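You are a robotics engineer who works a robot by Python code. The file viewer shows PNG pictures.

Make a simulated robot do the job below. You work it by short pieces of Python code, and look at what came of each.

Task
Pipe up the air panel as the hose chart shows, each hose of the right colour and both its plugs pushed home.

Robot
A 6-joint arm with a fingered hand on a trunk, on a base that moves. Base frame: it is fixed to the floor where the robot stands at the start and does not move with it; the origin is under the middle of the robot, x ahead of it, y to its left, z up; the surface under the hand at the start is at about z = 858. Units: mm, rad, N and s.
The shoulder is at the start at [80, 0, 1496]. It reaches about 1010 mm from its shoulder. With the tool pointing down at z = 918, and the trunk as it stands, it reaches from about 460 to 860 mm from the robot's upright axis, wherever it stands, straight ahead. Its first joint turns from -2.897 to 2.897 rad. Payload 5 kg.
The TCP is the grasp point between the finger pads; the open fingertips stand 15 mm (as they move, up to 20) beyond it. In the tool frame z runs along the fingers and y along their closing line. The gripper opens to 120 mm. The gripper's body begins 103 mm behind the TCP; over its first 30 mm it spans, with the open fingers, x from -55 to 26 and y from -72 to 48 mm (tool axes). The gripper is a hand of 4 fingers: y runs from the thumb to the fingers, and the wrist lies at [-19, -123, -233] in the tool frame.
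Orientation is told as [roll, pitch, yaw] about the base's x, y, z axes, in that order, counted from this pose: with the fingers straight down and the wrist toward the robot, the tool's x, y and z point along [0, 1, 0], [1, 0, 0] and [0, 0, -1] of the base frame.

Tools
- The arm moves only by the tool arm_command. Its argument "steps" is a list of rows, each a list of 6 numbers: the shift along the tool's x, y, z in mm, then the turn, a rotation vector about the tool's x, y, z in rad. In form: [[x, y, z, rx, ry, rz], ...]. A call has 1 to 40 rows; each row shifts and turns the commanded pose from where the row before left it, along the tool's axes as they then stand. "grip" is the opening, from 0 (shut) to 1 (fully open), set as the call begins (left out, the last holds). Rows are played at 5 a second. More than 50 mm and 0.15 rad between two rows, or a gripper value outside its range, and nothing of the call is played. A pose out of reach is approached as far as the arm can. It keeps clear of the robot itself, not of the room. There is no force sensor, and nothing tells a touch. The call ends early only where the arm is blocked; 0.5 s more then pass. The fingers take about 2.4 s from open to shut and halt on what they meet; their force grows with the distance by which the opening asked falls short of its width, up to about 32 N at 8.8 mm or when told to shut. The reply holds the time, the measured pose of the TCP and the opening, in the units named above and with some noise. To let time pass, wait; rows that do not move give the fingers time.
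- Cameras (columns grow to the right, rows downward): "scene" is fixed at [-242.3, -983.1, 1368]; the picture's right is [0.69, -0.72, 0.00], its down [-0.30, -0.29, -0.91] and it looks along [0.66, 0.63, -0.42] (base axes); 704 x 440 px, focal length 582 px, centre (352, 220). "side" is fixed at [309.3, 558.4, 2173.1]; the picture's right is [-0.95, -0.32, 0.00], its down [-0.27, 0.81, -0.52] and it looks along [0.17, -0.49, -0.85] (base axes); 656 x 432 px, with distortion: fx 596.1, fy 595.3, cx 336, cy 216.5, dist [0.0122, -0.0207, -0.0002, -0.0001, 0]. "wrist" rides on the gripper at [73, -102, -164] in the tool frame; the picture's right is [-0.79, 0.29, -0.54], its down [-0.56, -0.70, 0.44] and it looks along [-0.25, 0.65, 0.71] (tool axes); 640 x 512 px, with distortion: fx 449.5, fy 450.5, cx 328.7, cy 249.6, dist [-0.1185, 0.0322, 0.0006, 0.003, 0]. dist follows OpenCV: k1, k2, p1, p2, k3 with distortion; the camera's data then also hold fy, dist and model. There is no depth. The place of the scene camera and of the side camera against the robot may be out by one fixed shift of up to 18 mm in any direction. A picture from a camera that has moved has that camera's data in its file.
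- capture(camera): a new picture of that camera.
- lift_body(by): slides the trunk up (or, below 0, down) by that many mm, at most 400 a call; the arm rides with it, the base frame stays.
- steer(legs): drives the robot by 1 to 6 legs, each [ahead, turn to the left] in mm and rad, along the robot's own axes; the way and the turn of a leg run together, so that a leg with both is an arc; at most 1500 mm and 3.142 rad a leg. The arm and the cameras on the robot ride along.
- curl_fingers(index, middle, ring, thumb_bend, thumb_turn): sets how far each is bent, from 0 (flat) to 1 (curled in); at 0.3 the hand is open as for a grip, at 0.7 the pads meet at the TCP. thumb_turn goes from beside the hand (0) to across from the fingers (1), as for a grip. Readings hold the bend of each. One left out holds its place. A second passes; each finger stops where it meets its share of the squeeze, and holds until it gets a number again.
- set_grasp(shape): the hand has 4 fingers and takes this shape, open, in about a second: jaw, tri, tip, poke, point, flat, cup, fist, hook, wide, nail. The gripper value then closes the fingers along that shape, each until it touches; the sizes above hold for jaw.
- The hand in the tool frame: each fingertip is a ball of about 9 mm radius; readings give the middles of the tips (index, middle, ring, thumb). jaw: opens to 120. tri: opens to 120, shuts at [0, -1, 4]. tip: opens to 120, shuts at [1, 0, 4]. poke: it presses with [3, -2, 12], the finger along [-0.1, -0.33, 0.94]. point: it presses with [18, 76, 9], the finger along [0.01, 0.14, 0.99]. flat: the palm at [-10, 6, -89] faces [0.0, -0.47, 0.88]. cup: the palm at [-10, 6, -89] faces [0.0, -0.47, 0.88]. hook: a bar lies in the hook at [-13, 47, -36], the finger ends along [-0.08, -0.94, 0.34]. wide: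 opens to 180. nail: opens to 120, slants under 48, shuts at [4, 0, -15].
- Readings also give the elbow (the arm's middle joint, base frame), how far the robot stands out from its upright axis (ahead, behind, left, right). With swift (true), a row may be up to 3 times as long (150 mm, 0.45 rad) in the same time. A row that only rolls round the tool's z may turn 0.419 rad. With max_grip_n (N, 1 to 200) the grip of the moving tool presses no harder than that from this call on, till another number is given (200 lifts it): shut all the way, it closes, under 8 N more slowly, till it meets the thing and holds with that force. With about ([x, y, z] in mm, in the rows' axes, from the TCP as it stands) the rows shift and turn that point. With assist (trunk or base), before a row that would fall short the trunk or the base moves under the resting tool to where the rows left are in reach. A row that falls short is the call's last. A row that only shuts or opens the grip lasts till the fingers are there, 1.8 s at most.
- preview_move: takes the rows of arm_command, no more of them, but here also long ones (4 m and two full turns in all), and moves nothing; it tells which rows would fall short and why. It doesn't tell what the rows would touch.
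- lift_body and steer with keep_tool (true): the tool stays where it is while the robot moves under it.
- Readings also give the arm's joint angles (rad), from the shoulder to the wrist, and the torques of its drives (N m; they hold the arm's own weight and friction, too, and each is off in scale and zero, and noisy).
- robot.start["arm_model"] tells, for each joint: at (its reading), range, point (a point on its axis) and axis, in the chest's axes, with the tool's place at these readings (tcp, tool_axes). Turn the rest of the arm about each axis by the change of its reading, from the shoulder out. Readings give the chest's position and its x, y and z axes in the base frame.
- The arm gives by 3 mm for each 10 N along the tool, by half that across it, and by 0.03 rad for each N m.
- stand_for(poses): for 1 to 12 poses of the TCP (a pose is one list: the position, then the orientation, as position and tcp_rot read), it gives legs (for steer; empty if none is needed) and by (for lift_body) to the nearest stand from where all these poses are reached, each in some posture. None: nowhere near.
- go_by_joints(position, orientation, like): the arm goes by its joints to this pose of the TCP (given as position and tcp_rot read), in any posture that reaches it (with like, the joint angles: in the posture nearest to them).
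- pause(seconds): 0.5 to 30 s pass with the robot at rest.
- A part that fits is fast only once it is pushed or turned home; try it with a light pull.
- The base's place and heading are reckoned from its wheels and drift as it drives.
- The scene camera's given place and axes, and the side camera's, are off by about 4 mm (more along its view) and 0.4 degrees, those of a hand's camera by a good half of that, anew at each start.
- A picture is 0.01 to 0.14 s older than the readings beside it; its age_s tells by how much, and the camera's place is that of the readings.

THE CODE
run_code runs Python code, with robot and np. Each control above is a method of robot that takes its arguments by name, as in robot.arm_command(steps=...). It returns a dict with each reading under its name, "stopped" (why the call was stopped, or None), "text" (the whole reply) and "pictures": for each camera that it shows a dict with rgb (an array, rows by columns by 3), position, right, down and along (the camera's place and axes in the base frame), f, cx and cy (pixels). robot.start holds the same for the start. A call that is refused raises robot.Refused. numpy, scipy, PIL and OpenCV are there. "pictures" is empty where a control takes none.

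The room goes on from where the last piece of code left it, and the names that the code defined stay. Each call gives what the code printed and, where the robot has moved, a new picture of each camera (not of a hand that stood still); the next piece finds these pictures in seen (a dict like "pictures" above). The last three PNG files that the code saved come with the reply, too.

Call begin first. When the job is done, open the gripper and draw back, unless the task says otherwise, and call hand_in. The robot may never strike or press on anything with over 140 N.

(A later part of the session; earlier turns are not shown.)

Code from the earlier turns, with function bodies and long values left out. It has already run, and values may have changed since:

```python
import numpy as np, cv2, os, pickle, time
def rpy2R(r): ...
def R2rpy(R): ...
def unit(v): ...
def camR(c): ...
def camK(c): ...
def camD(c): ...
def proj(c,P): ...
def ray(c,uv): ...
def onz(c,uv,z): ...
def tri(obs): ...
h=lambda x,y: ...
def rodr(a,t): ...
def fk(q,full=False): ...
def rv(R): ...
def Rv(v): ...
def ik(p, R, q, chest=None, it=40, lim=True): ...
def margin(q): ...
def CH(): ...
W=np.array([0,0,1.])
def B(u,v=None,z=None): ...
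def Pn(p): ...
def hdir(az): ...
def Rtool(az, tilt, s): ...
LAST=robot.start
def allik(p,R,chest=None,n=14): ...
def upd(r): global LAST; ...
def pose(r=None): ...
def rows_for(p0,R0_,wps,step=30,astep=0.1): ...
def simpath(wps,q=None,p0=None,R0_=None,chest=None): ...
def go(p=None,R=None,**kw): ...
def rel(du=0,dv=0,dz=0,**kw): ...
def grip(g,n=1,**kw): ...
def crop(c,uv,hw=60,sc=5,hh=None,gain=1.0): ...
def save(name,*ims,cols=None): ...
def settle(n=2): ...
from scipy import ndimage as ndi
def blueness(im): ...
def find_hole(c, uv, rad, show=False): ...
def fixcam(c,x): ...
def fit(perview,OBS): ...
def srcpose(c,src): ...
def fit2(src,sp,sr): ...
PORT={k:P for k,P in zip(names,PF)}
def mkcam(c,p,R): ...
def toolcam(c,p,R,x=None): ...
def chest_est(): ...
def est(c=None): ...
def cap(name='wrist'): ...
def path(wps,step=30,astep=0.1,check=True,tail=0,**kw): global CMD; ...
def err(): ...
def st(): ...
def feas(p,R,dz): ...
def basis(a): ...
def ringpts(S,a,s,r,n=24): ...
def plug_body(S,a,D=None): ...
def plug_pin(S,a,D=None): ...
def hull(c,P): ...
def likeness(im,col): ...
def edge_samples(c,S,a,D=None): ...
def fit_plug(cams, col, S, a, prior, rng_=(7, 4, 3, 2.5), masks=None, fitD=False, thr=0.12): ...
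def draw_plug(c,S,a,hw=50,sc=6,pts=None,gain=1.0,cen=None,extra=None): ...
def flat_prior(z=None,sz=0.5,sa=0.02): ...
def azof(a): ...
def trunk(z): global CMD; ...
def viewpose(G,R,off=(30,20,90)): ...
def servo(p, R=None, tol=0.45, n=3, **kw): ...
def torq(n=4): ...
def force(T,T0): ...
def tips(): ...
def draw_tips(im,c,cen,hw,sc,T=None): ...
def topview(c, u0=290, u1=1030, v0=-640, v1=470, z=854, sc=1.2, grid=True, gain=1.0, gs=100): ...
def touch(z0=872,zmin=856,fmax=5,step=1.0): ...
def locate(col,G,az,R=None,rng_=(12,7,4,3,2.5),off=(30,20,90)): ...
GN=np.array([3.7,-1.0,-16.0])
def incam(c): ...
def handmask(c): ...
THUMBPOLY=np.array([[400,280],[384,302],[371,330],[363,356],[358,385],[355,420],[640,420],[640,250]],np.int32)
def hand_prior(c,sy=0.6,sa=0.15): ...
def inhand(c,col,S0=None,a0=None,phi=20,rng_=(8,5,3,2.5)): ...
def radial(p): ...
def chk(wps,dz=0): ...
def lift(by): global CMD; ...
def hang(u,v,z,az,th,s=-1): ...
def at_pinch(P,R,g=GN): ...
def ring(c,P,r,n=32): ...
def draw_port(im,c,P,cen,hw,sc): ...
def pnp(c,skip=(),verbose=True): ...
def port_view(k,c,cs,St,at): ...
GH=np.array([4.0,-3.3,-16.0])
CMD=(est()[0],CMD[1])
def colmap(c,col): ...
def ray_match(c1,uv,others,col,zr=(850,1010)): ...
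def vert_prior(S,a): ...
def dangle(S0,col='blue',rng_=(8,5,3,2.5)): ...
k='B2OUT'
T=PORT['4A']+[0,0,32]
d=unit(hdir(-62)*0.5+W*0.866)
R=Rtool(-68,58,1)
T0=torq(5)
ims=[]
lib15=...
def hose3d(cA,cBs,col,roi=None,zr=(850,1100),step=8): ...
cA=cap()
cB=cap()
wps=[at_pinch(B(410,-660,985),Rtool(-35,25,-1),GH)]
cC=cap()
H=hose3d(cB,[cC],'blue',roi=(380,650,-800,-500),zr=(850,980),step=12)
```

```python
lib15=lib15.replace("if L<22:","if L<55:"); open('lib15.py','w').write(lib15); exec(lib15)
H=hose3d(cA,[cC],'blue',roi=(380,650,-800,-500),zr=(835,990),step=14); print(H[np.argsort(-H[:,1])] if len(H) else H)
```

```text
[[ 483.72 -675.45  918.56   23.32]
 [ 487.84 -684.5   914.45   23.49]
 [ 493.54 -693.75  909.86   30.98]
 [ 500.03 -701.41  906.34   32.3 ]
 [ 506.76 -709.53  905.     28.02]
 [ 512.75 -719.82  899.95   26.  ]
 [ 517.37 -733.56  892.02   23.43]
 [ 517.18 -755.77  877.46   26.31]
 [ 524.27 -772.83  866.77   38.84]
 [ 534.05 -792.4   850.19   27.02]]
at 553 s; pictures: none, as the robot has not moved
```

```python
Ph=B(515,-727,896)
for az,th in ((-45,15),(-40,22),(-45,25),(-35,18)):
    R=Rtool(az,th,-1); print(az,th,end=' '); chk([at_pinch(Ph+[0,0,50],R,GH),at_pinch(Ph,R,GH)],-100)
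trunk(1150); grip(0.3)
R=Rtool(-42,24,-1); wps=[at_pinch(Ph+[0,0,50],R,GH),at_pinch(Ph,R,GH)]
assert chk(wps); path(wps[:1]); print(servo(wps[1][0],R,tol=1,step=12)); print(Pn(LAST['elbow']))
c1=cap(); grip(0,max_grip_n=12); settle(2); c2=cap(); print(LAST['gripper_width'],*tips())
save('a',crop(c1,(325,330),60,3),crop(c2,(325,330),60,3))
```

```text
-45 15 sim err 23.9 margin 0.31 jump 0.34 [ 1.27  1.25  0.56 -0.58 -1.46  1.47]
-40 22 sim err 0.0 margin 0.33 jump 0.30 [ 1.29  1.26  0.49 -0.57 -1.27  1.49]
-45 25 sim err 0.0 margin 0.33 jump 0.29 [ 1.27  1.25  0.51 -0.61 -1.29  1.61]
-35 18 sim err 0.0 margin 0.32 jump 0.37 [ 1.3   1.32  0.38 -0.54 -1.23  1.4 ]
sim err 0.0 margin 0.32 jump 0.27 [ 1.28  1.22  0.56 -0.58 -1.29  1.53]
[0.54 0.58 0.24]
[ 311.94 -288.08 1051.7 ]
0.0 [  6.2   5.6 -13.7] [  2.9 -13.5 -17.4]
at 563 s; pictures: scene, wrist, side, a.png
```

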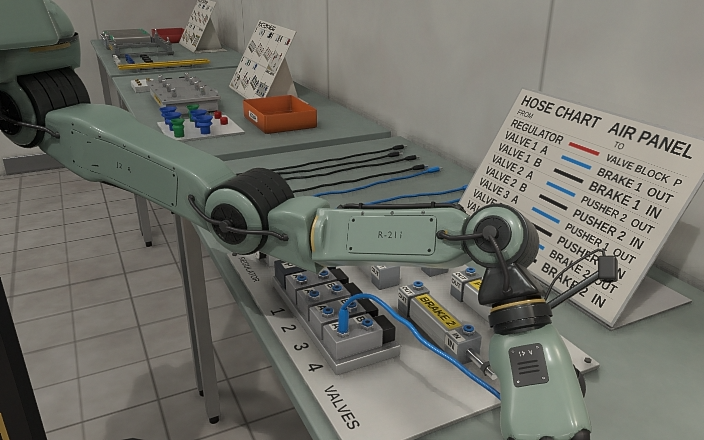

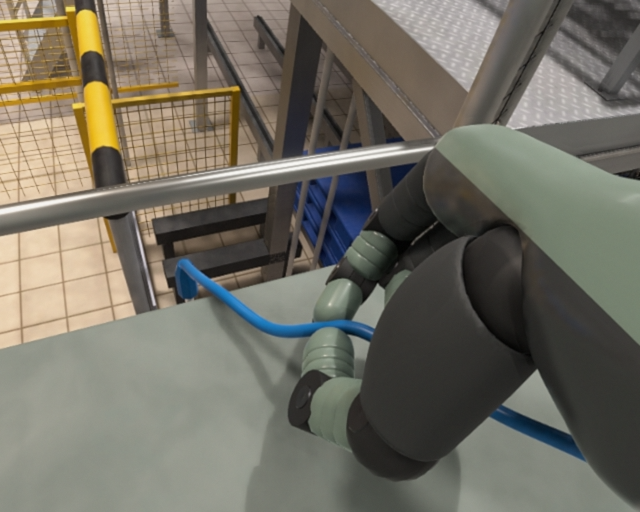

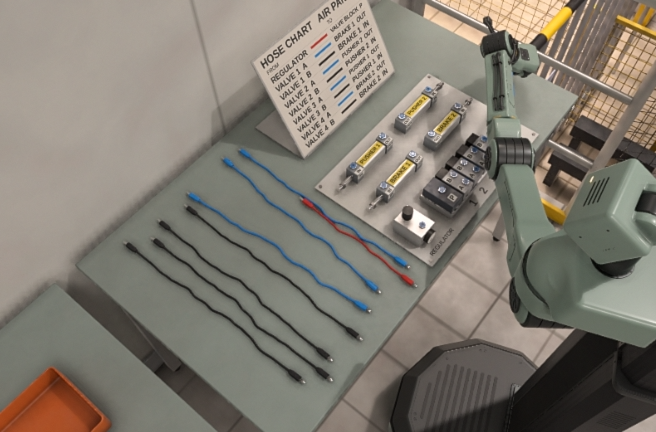

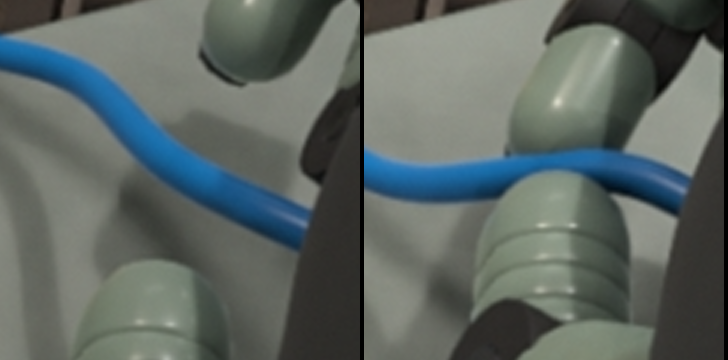

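```python
wps=[at_pinch(B(495,-690,990),Rtool(-42,24,-1),GH)]; assert chk(wps); path(wps,step=10)
wps=[at_pinch(B(500,-620,1040),Rtool(-35,24,-1),GH)]; assert chk(wps); path(wps,step=10)
trunk(1460)
wps=[at_pinch(B(540,-580,1100),Rtool(-25,24,-1),GH),at_pinch(B(600,-430,1120),Rtool(15,24,-1),GH),at_pinch(B(570,-250,1090),Rtool(55,22,-1),GH),at_pinch(B(515,-85,1010),Rtool(85,15,-1),GH)]
assert chk(wps); path(wps,step=15,astep=0.06,tail=8)
c=cap(); cs=cap('scene'); cd=cap('side')
```

```text
sim err 0.0 margin 0.40 jump 0.15 [ 1.27  1.16  0.99 -0.56 -1.61  1.34]
sim err 0.0 margin 0.20 jump 0.13 [ 1.23  1.09  1.33 -0.53 -1.81  1.15]
sim err 0.0 margin 0.35 jump 0.09 [ 0.87  0.05  2.13  0.46 -1.64 -0.19]
at 585 s; pictures: scene, wrist, side
```

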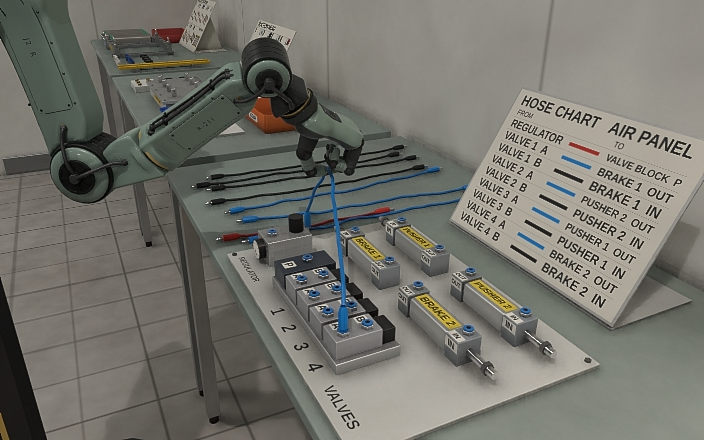

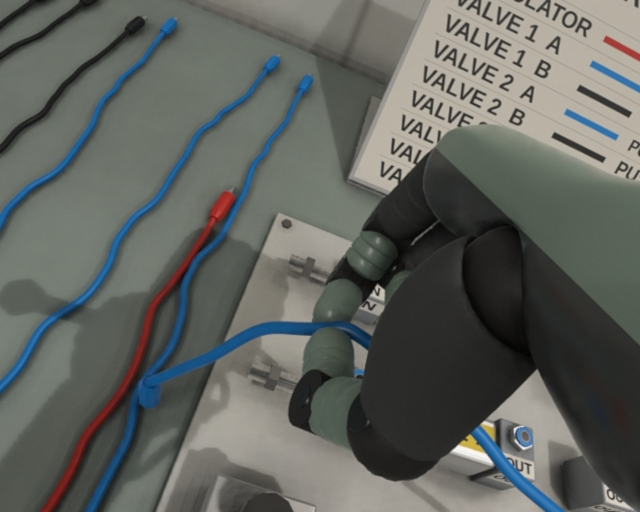

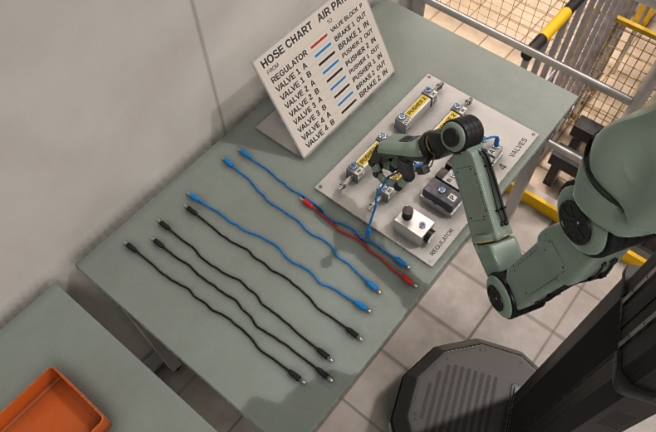

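```python
J,e=tri([(c,(148,383)),(cs,(308,209))]); print('joint',Pn(J),e,Pn(J-(est()[0]+est()[1]@GH)))
save('a',topview(c,380,720,-130,160,z=853,sc=2,gs=50))
```

```text
joint [505.1  -10.49 904.99] [3.0, 3.0] [  -9.99   75.04 -106.51]
at 585 s; pictures: a.png
```

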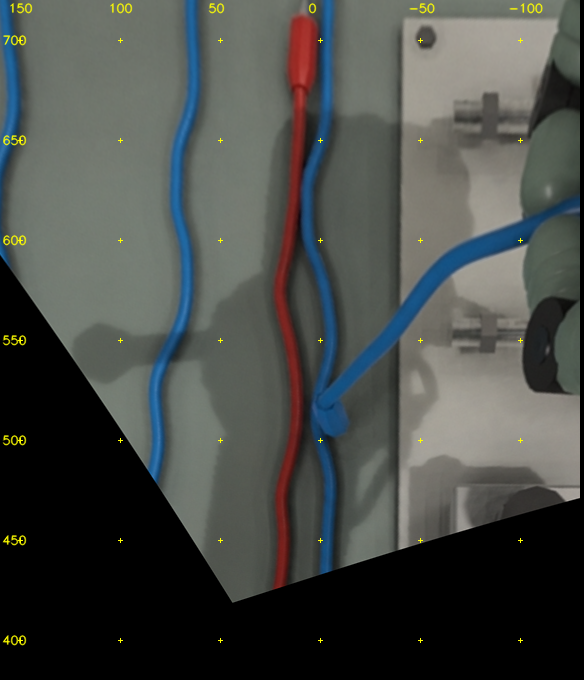

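```python
wps=[at_pinch(B(510,-80,1000),Rtool(85,45,-1),GH),at_pinch(B(505,-72,972),Rtool(85,45,-1),GH)]
assert chk(wps); T0=torq(3); path(wps,step=8,astep=0.05,tail=8); print(force(torq(3),T0))
c=cap(); cs=cap('scene'); cd=cap('side')
```

```text
sim err 0.0 margin 0.37 jump 0.09 [ 1.06  0.04  1.82  0.94 -1.58 -0.2 ]
[ 3.97 -1.41 -2.52]
at 592 s; pictures: scene, wrist, side
```

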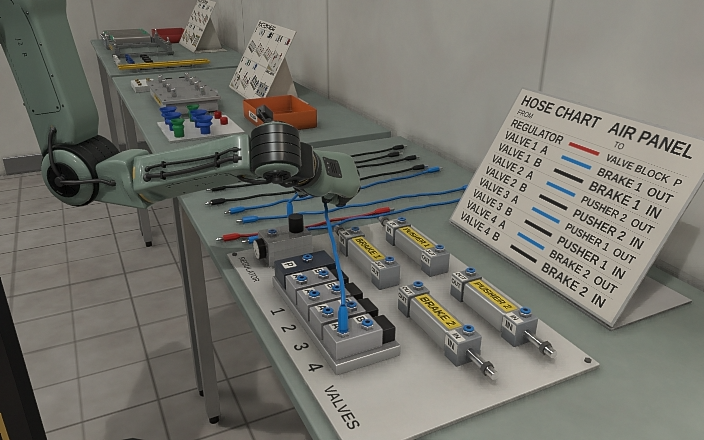

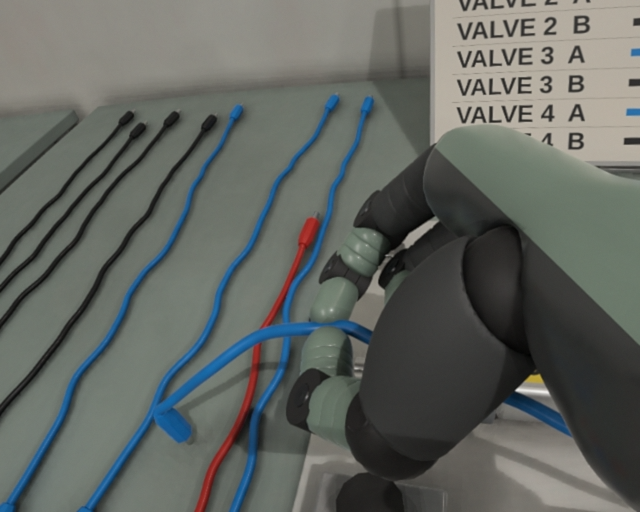

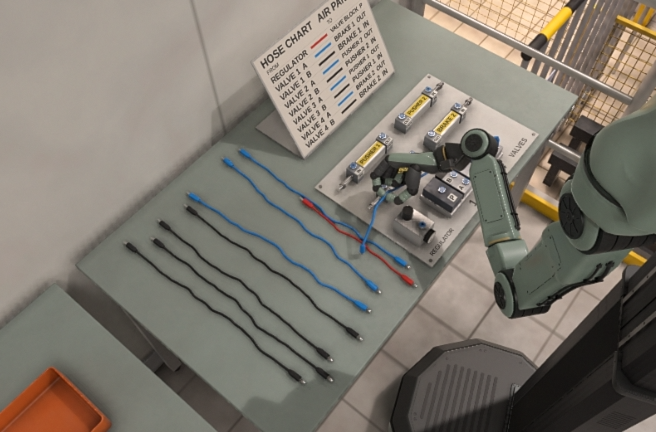

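```python
J,e=tri([(c,(161,411)),(cs,(290,203)),(cd,(362,243))]); print('joint',Pn(J),e,Pn(J-(est()[0]+est()[1]@GH)))
S,a,inf=fit_plug([c,cs],'blue',J-W*32,-W,vert_prior); print(Pn(S),inf['n'],inf['rms'])
save('a',draw_plug(c,S,a,40,4),draw_plug(cs,S,a,20,8))
```

```text
joint [487.46  36.61 905.03] [2.2, 0.7, 2.0] [-17.45 109.93 -68.51]
[488.24  42.14 868.31] 62 0.41
at 592 s; pictures: a.png
```

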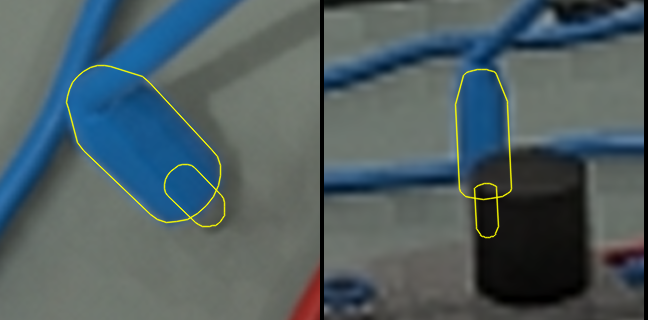

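```python
ims=[]
for P,th in ((B(507,-72,964),40),(B(509,-72,960),33),(B(510,-70,952),28),(B(511,-68,942),25)):
    go(*at_pinch(P,Rtool(83,th,-1),GH),step=3,astep=0.02,tail=3)
    c=cap(); ims.append(topview(c,440,560,-40,100,z=856,sc=2.6,gs=20))
save('a',*ims)
```

```text
at 600 s; pictures: scene, wrist, side, a.png
```

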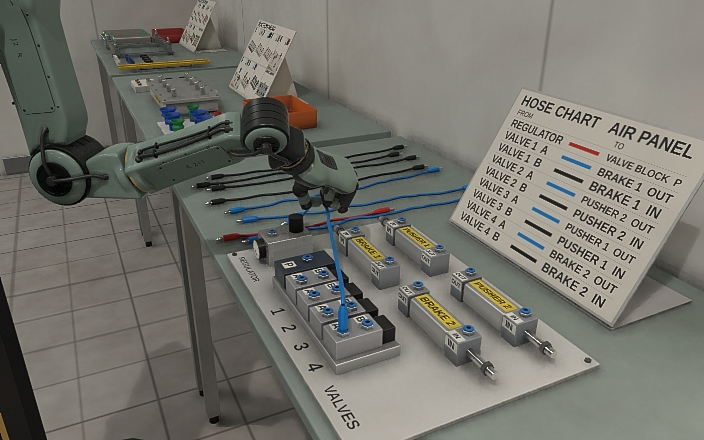

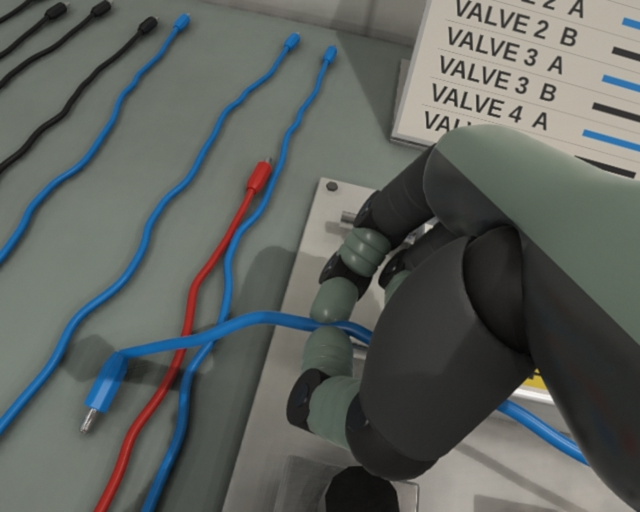

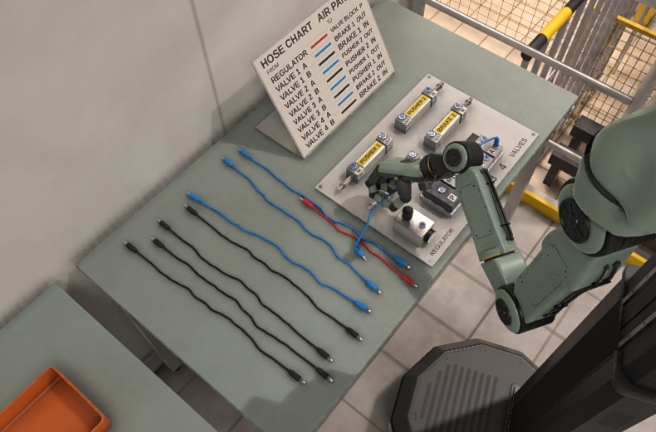

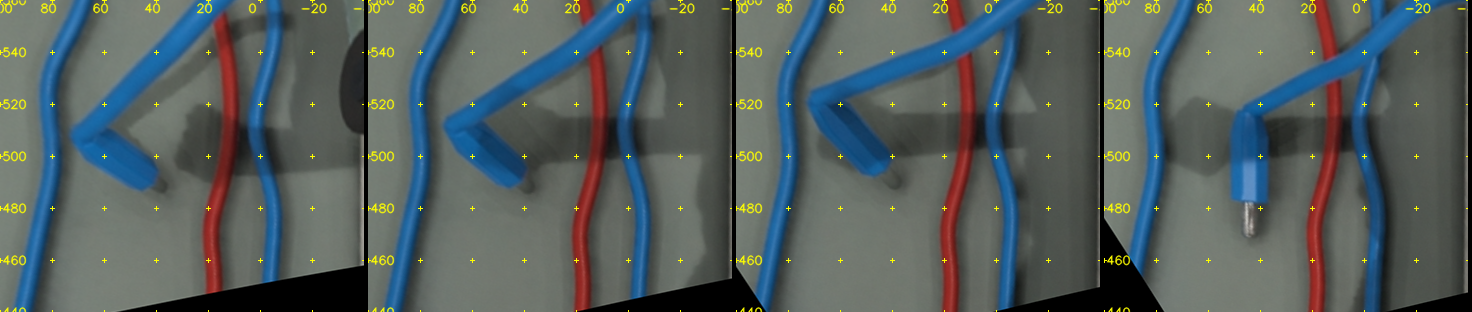

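```python
go(*at_pinch(B(507,-71,985),Rtool(83,50,-1),GH),step=5,astep=0.04,tail=4)
go(*at_pinch(B(505,-70,962),Rtool(83,55,-1),GH),step=5,astep=0.04,tail=10)
c=cap(); cs=cap('scene'); cd=cap('side')
S0=est()[0]+est()[1]@GH+B(-12,120,-55)-W*32
S,a,inf=fit_plug([c,cs,cd],'blue',S0,-W,vert_prior,rng_=(14,9,5,3)); print(Pn(S),inf['n'],inf['rms'])
save('a',draw_plug(c,S,a,40,4),draw_plug(cs,S,a,20,8),draw_plug(cd,S,a,16,10))
```

```text
[497.95  47.39 884.58] 80 0.49
at 607 s; pictures: scene, wrist, side, a.png
```

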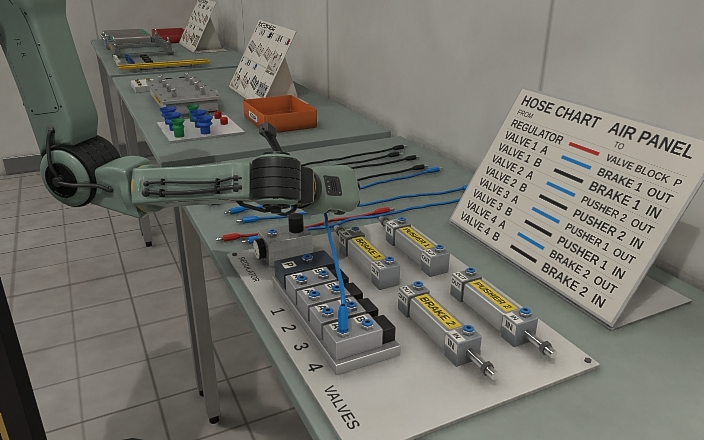

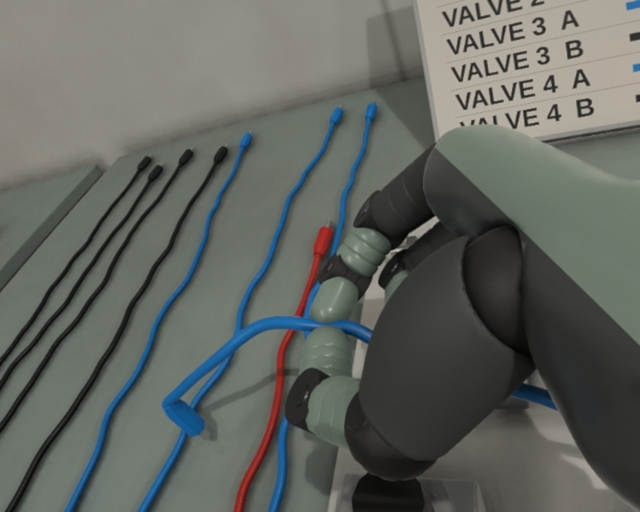

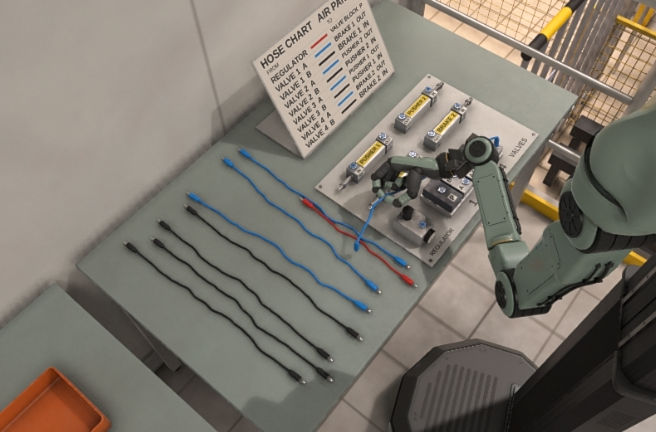

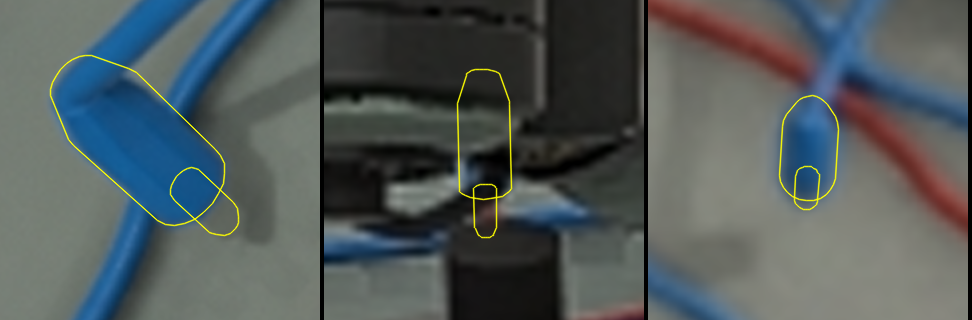

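```python
go(*at_pinch(B(505,-69,941),Rtool(83,55,-1),GH),step=4,tail=4)
ims=[topview(cap(),440,560,-40,100,z=856,sc=2.4,gs=20)]
for P,th,az in ((B(503,-80,941),50,85),(B(501,-90,942),42,87),(B(500,-97,944),32,89),(B(500,-100,944),22,90)):
    go(*at_pinch(P,Rtool(az,th,-1),GH),step=3,astep=0.025,tail=3)
    c=cap(); ims.append(topview(c,440,560,-40,100,z=856,sc=2.4,gs=20))
save('a',*ims)
```

```text
at 618 s; pictures: scene, wrist, side, a.png
```

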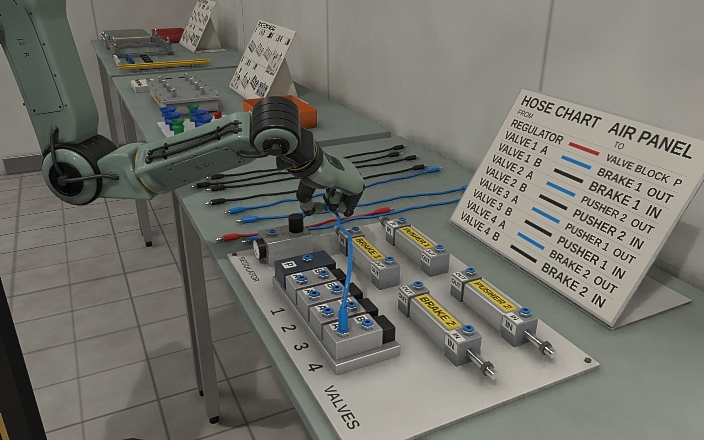

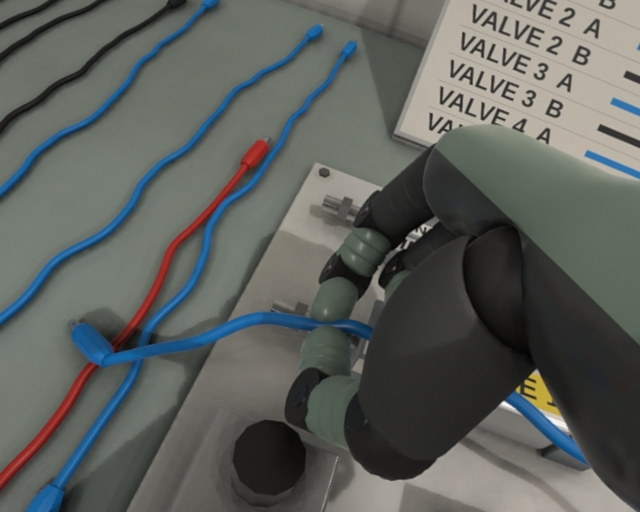

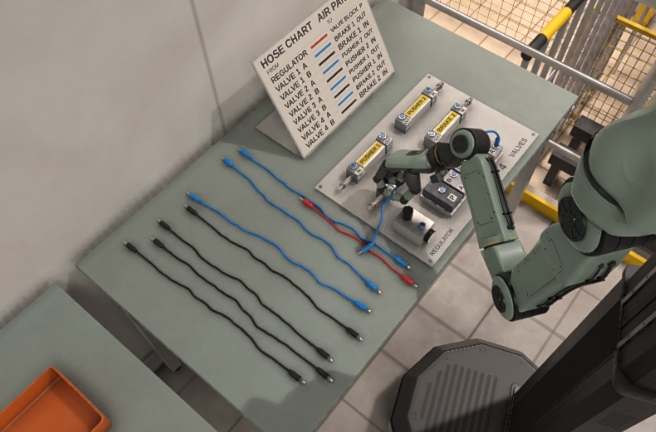

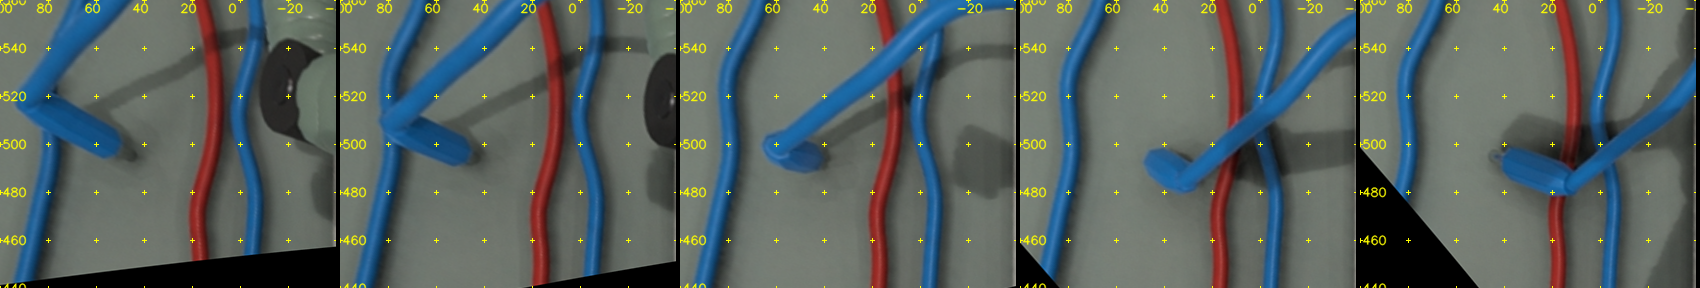

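```python
ims=[]
for P,th,az in ((B(506,-92,946),12,91),(B(510,-82,944),3,92)):
    go(*at_pinch(P,Rtool(az,th,-1),GH),step=3,astep=0.025,tail=3)
    c=cap(); ims.append(topview(c,440,560,-40,100,z=856,sc=2.4,gs=20))
save('a',*ims)
```

```text
at 622 s; pictures: scene, wrist, side, a.png
```

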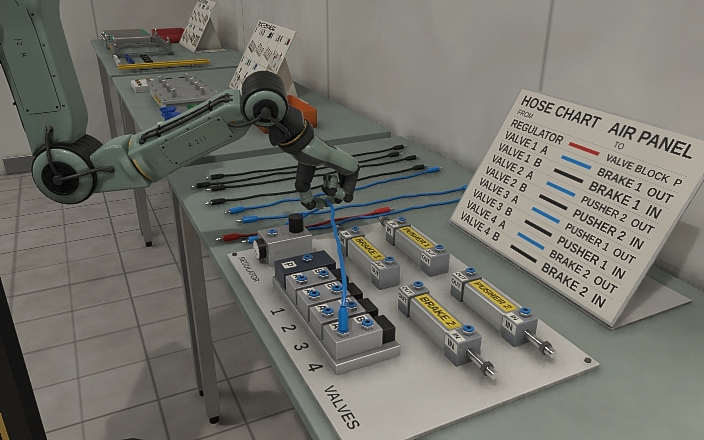

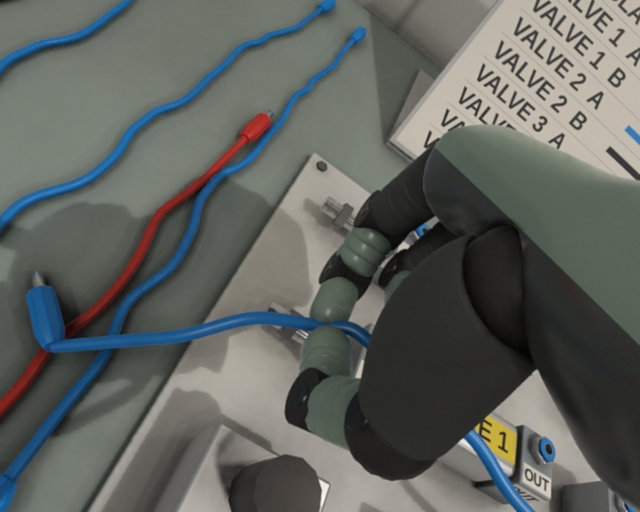

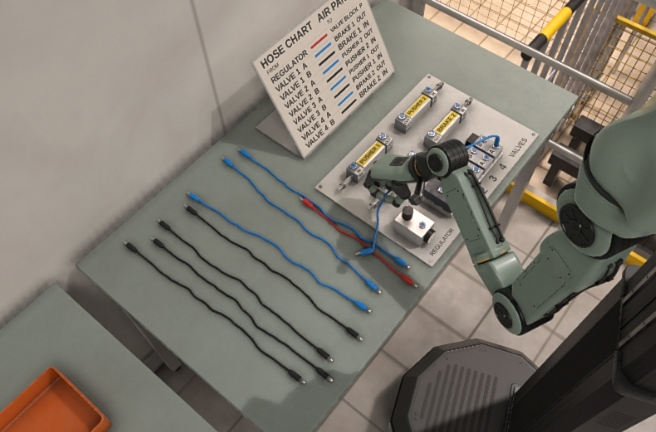

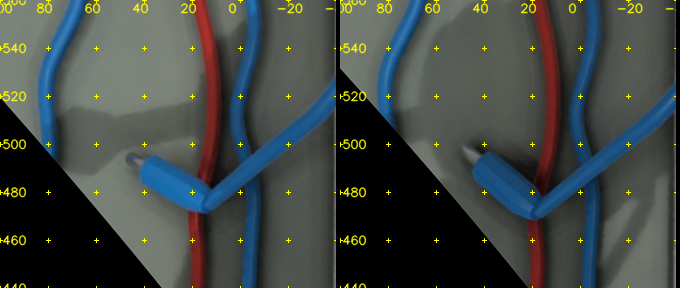

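```python
go(*at_pinch(B(490,-80,960),Rtool(76,-6,-1),GH),step=3,astep=0.025,tail=3)
ims=[topview(cap(),440,560,-40,100,z=856,sc=2.4,gs=20)]
grip(0.36,max_grip_n=200); settle(3)
ims.append(topview(cap(),440,560,-40,100,z=856,sc=2.4,gs=20))
rel(dz=30,step=8,tail=2)
ims.append(topview(cap(),440,560,-40,100,z=856,sc=2.4,gs=20))
save('a',*ims)
```

```text
at 629 s; pictures: scene, wrist, side, a.png
```

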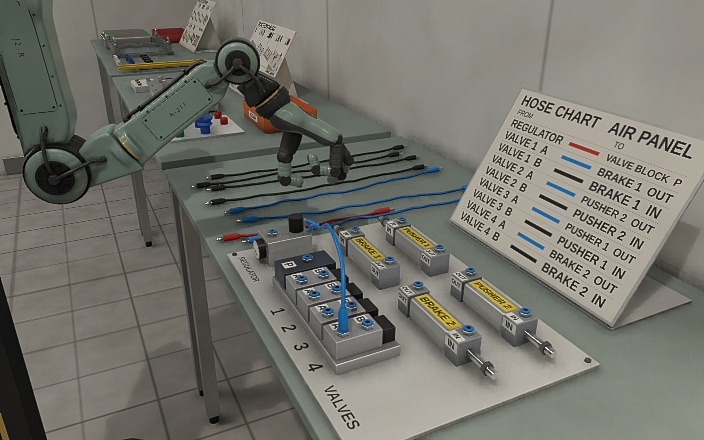

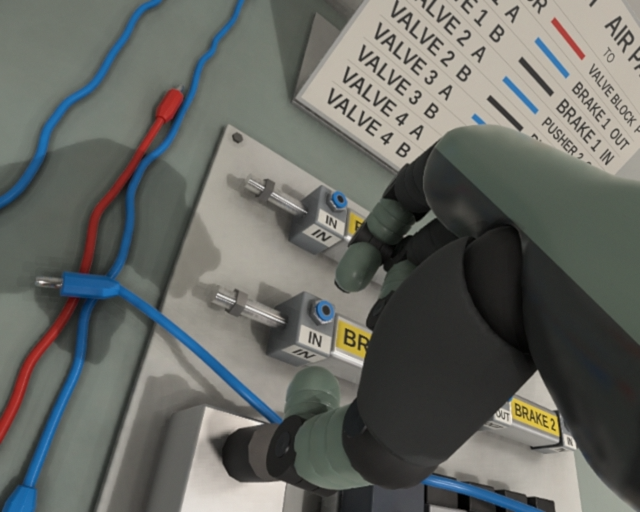

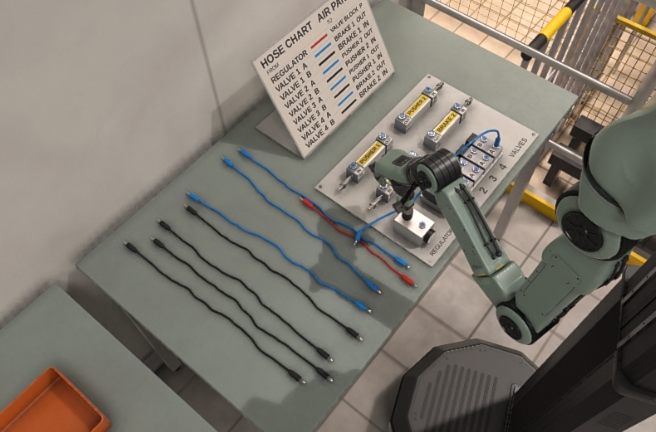

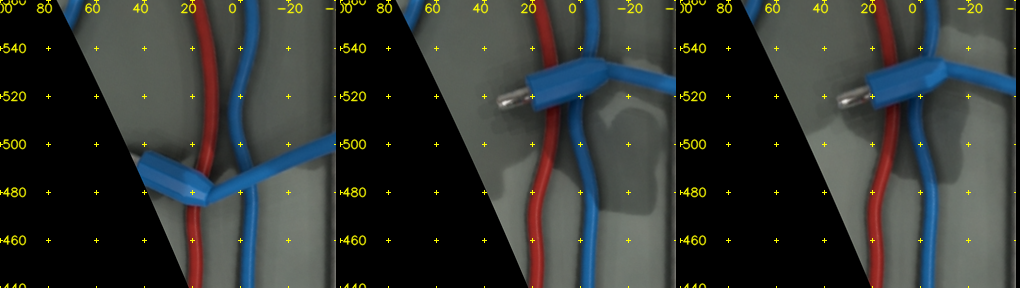

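```python
cA=cap(); grip(0.2)
G=B(524,8,862); R=Rtool(100,28,-1)
p,_=viewpose(G,R,(25,12,60)); print(Pn(p+R@GH))
wps=[(p+B(0,0,40),R),(p,R)]; assert chk(wps+[at_pinch(G,R)]); path(wps,tail=2)
c=cap()
S,a,inf=fit_plug([cA,c],'blue',B(520,19,862),hdir(108),flat_prior(z=862,sz=3,sa=0.15)); print(Pn(S),Pn(a),azof(a),inf['n'],inf['rms'])
save('a',draw_plug(cA,S,a,50,4,inf['pts'][0]),draw_plug(c,S,a,50,4,inf['pts'][1]))
```

```text
[518.35 -48.05 919.25]
sim err 0.0 margin 0.33 jump 0.12 [ 0.78  0.01  1.66  0.73 -1.36 -0.48]
[519.73  21.78 859.74] [-0.29  0.96 -0.02] 106.71903917242891 135 0.52
at 633 s; pictures: scene, wrist, side, a.png
```

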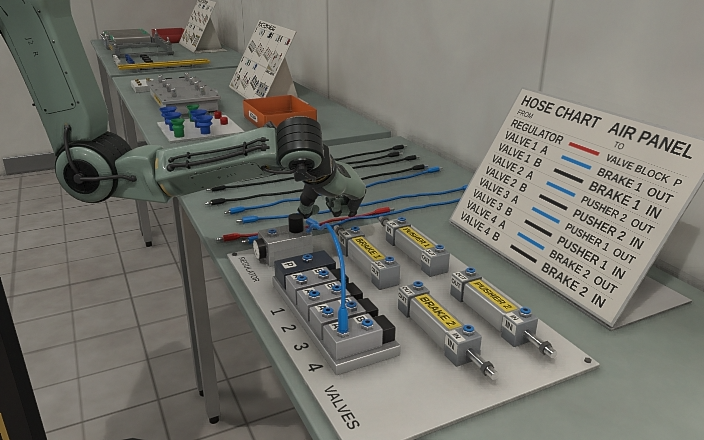

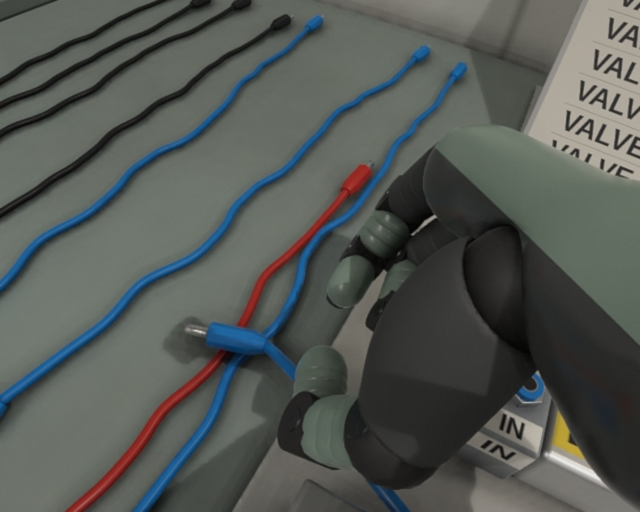

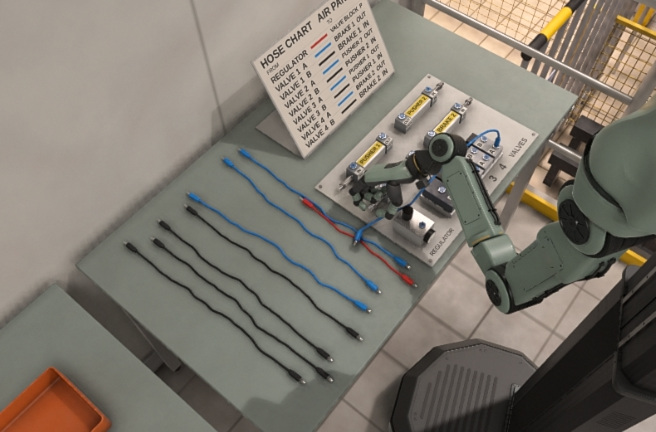

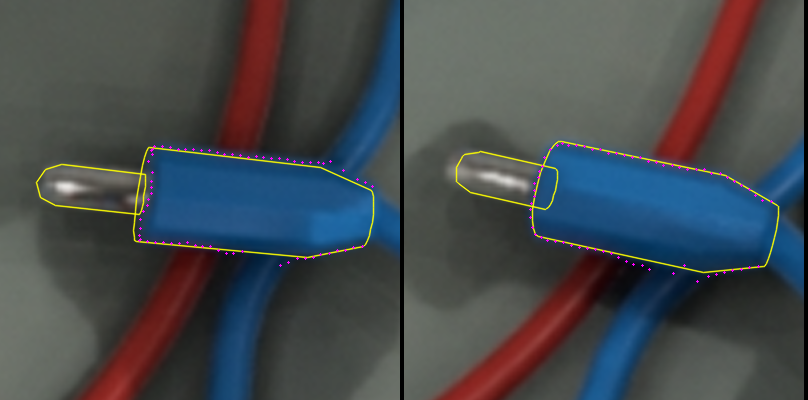

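```python
lib16 = r'''
def pinchpos(g=None): p,R=est(); return p+R@(GN if g is None else g)
def pick(col,S,a,th=30,az=None,back=13,s=-1,zlo=None,fz=2.5,lift_=20,op=0.2):
    az=azof(a) if az is None else az
    R=Rtool(az,th,s); G=S-a*back; G[2]=S[2]+4.2; p=G-R@GN
    if abs(LAST['gripper_width']-op*120)>5: grip(op,max_grip_n=200)
    go(p+[0,0,max(22,min(60,CMD[0][2]-p[2]))],R,step=20); servo(p+[0,0,9],R,tol=0.6,step=10)
    go(CMD[0]+[0,0,-4],check=False,tail=1); T0=torq(4); zlo=S[2]+0.5 if zlo is None else zlo
    for i in range(12):
        e=Pn(G-pinchpos()); go(CMD[0]+B(0.5*np.clip(e[0],-1,1),0.5*np.clip(e[1],-1,1),-1.3),check=False); f=force(torq(2),T0)
        if f[2]>fz or pinchpos()[2]<zlo: break
    print('down: pinch-plug',Pn(pinchpos()-(S-a*back)),'F',f)
    c=cap(); cen=np.array([318,328.]); ims=[draw_plug(c,S,a,52,4,cen=cen)]
    grip(0,max_grip_n=5); settle(2); print('w',LAST['gripper_width'],'F',force(torq(2),T0))
    if lift_: rel(dz=lift_,step=7,check=False,tail=1)
    return ims
'''
open('lib16.py','w').write(lib16); exec(lib16)
S,a,inf=fit_plug([c],'blue',S,a,flat_prior(z=861,sz=0.5,sa=0.05),rng_=(4,2.5)); print(Pn(S),azof(a))
ims=pick('blue',S,a,30,az=101)
St,at,im=inhand(cap(),'blue',phi=30); save('a',*ims,im)
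```

```text
[518.83  21.38 861.04] 107.14858227927776
down: pinch-plug [0.07 0.98 3.95] F [-0.52 -0.74  2.53]
w 8.9 F [-0.35 -0.11  2.06]
inhand S [ 13.66  -2.5  -11.15] phi 22.3 yaw -3.2 grip at 10.7 off [-0.26 -0.06  0.63] 54 0.3 w 8.9
at 649 s; pictures: scene, wrist, side, a.png
```

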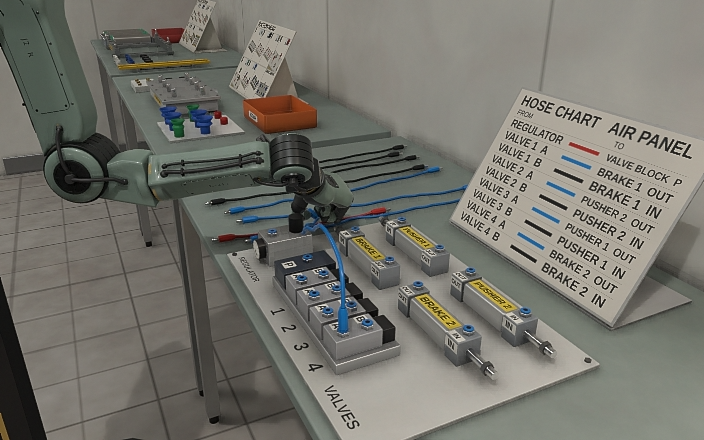

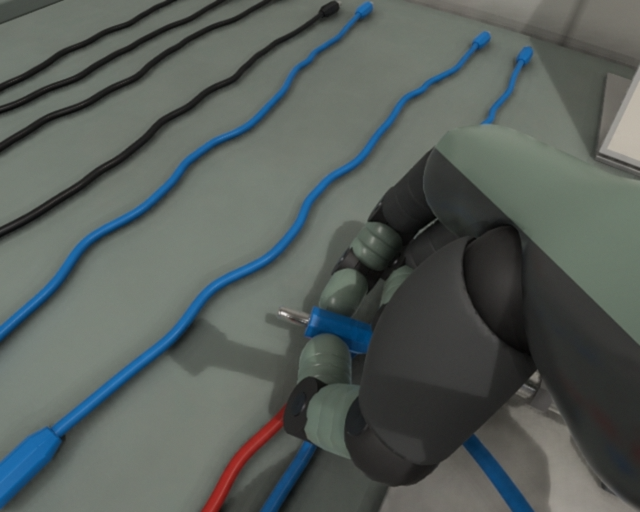

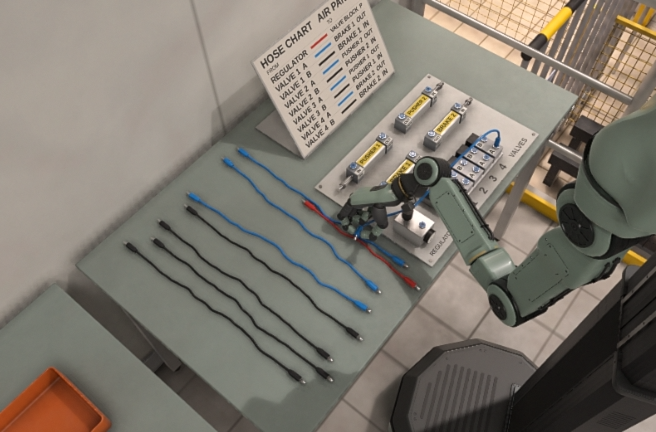

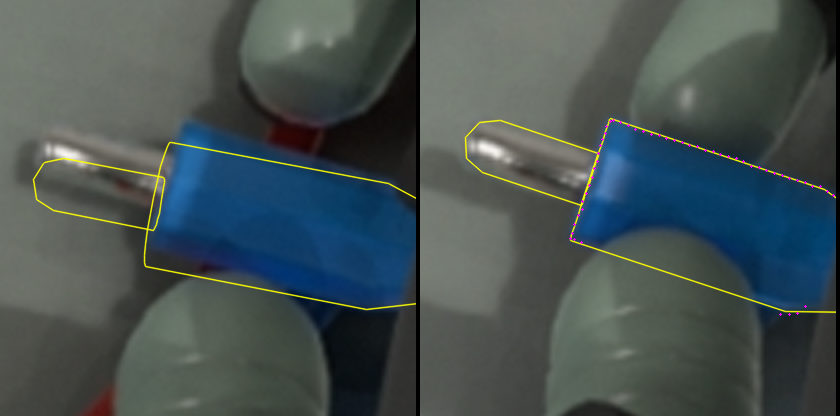

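```python
lib17 = r'''
def handmask(c):
    ct=incam(c); m=np.zeros(c['rgb'].shape[:2],np.uint8); ti,tt=c['tips'][0],c['tips'][3]
    for s in np.linspace(0,1,8):
        P=tt+np.array([-1,-25,-4.])*s; uv=proj(ct,P)[0]; cv2.circle(m,tuple(np.round(uv).astype(int).tolist()),int(11.3*450/((P-ct['position'])@ct['along'])+2),1,-1)
    uv=proj(ct,ti+np.array([0,-6,0]))[0]; cv2.circle(m,tuple(np.round(uv).astype(int).tolist()),12,1,-1)
    cv2.fillPoly(m,[THUMBPOLY],1)
    return m>0
YAW0=-0.045
def hand_prior(c,sy=0.7,sa=0.035):
    ti,tt=c['tips'][0],c['tips'][3]; n=unit([0.06,1,0.09]); mid=(ti+tt)/2+n*0.9
    def pr(S,a):
        s=(mid-S)@a; g=S+a*s; d=g-mid
        return np.r_[(d@n)/sy,(d-n*(d@n))/5,(a[1]-YAW0)/sa]
    return pr,mid
def describe(c,St,at,tag=''):
    pr,mid=hand_prior(c); s=(mid-St)@at; d=St+at*s-mid
    print(tag,'S',St,'phi %.1f yaw %.1f grip %.1f off'%(np.degrees(np.arctan2(at[2],at[0])),np.degrees(np.arcsin(at[1])),-s),d,'w',LAST['gripper_width'])
def measure(col,St,at,k=None,use=('scene',),rng_=(5,3,2.5),nfr=3):
    c=pnp(cap(),verbose=False); p,R=c['est']; pr,mid=hand_prior(c); cams=[c]; masks=[handmask(c)]
    St,at,inf=fit_plug([incam(c)],col,St,at,pr,rng_=rng_,masks=masks)
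    for nm in use:
        cs=cap(nm); cs['rgb']=np.mean([cs['rgb']]+[cap(nm)['rgb'] for i in range(nfr-1)],0).round().astype(np.uint8); cams.append(cs); masks.append(None)
    S,a=p+R@St,R@at
    if use:
        S1=S+a*14
        S,a,inf=fit_plug(cams,col,S,a,lambda S,a:pr(R.T@(S-p),R.T@a),rng_=(2.5,2,1.5),masks=masks); St,at=R.T@(S-p),R.T@a
        describe(c,St,at,'meas n%s rms%.2f dtip%s'%([len(x) for x in inf['pts']],inf['rms'],Pn(S+a*14-S1).round(1)))
    else: describe(c,St,at,'meas n%d rms%.2f'%(inf['n'],inf['rms']))
    cen=proj(c,S+a*3)[0]; ims=[draw_plug(c,S,a,54,4,inf['pts'][0],cen=cen)]
    if k: draw_port(ims[0],c,PORT[k],cen,54,4); print('   tip-port',Pn(S+a*14-PORT[k]),'axis',Pn(a))
    for cs,pt in zip(cams[1:],inf['pts'][1:]):
        cen=proj(cs,S)[0]; im=draw_plug(cs,S,a,24,9,pt,cen=cen)
        if k: draw_port(im,cs,PORT[k],cen,24,9)
        ims+=[im,crop(cs,cen,24,9)]
    return St,at,S,a,ims
'''
open('lib17.py','w').write(lib17); exec(lib17)
grip(0,max_grip_n=14)
wps=[at_pinch(B(522,0,930),Rtool(101,28,-1),GH),at_pinch(B(530,-60,1010),Rtool(105,0,-1),GH),at_pinch(B(560,-220,1010),Rtool(-72,35,1),GH),at_pinch(PORT[k]+[0,0,62],Rtool(-70,54,1),GH)]
assert chk(wps); path(wps,step=14,astep=0.07,tail=3)
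St,at,S,a,ims=measure('blue',St,at,k); save('a',*ims)
```

```text
sim err 0.0 margin 0.34 jump 0.12 [ 1.08  0.08  1.79  0.31 -0.83 -1.49]
meas n[39, 29] rms0.43 dtip[ 0.  -0.1  0.1] S [12.22 -1.55 -9.3 ] phi 22.4 yaw -2.1 grip 10.1 off [-0.96 -0.02  2.32] w 7.9
   tip-port [ 1.51  2.87 38.95] axis [-0.12  0.21 -0.97]
at 657 s; pictures: scene, wrist, side, a.png
```

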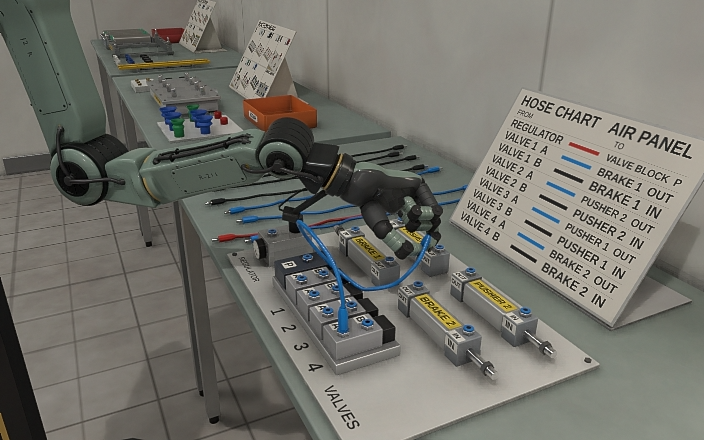

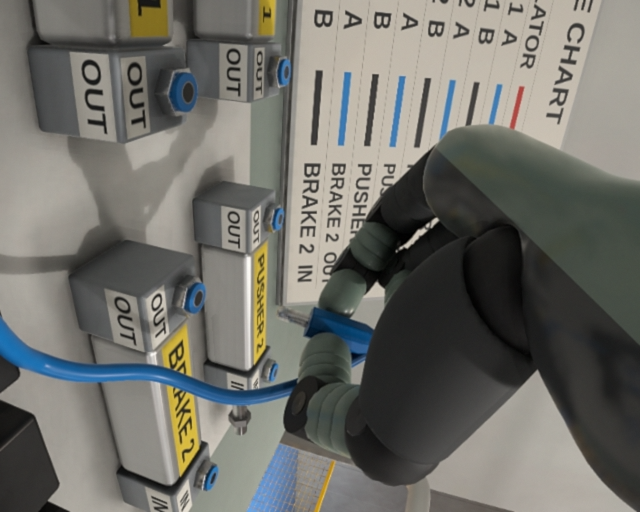

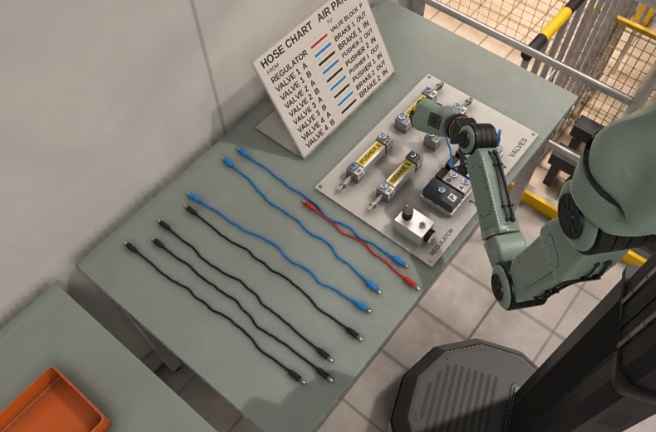

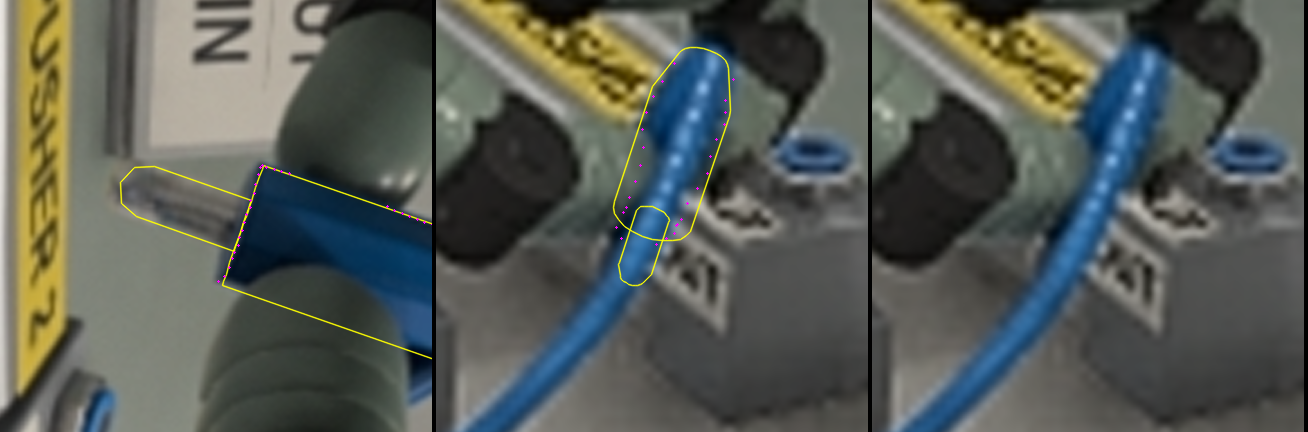

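```python
wps=[at_pinch(B(590,-400,1080),Rtool(-90,48,1),GH),at_pinch(B(590,-560,1120),Rtool(-95,48,1),GH),at_pinch(B(520,-690,1060),Rtool(-95,52,1),GH)]
assert chk(wps); path(wps,step=18,astep=0.07,tail=3); i1=cap('scene')['rgb']; j1=cap('side')['rgb']
wps=[at_pinch(B(580,-560,1020),Rtool(-100,50,1),GH),at_pinch(B(580,-430,1000),Rtool(-100,52,1),GH),at_pinch(PORT[k]+[0,0,62],Rtool(-90,54,1),GH)]
assert chk(wps); path(wps,step=15,astep=0.07,tail=3)
save('a',i1,j1)
```

```text
sim err 0.0 margin 0.75 jump 0.14 [ 1.37  0.75  1.02  0.16 -0.72 -1.32]
sim err 0.0 margin 0.80 jump 0.09 [ 0.91  0.1   1.76 -0.32 -0.82 -0.81]
at 669 s; pictures: scene, wrist, side, a.png
```

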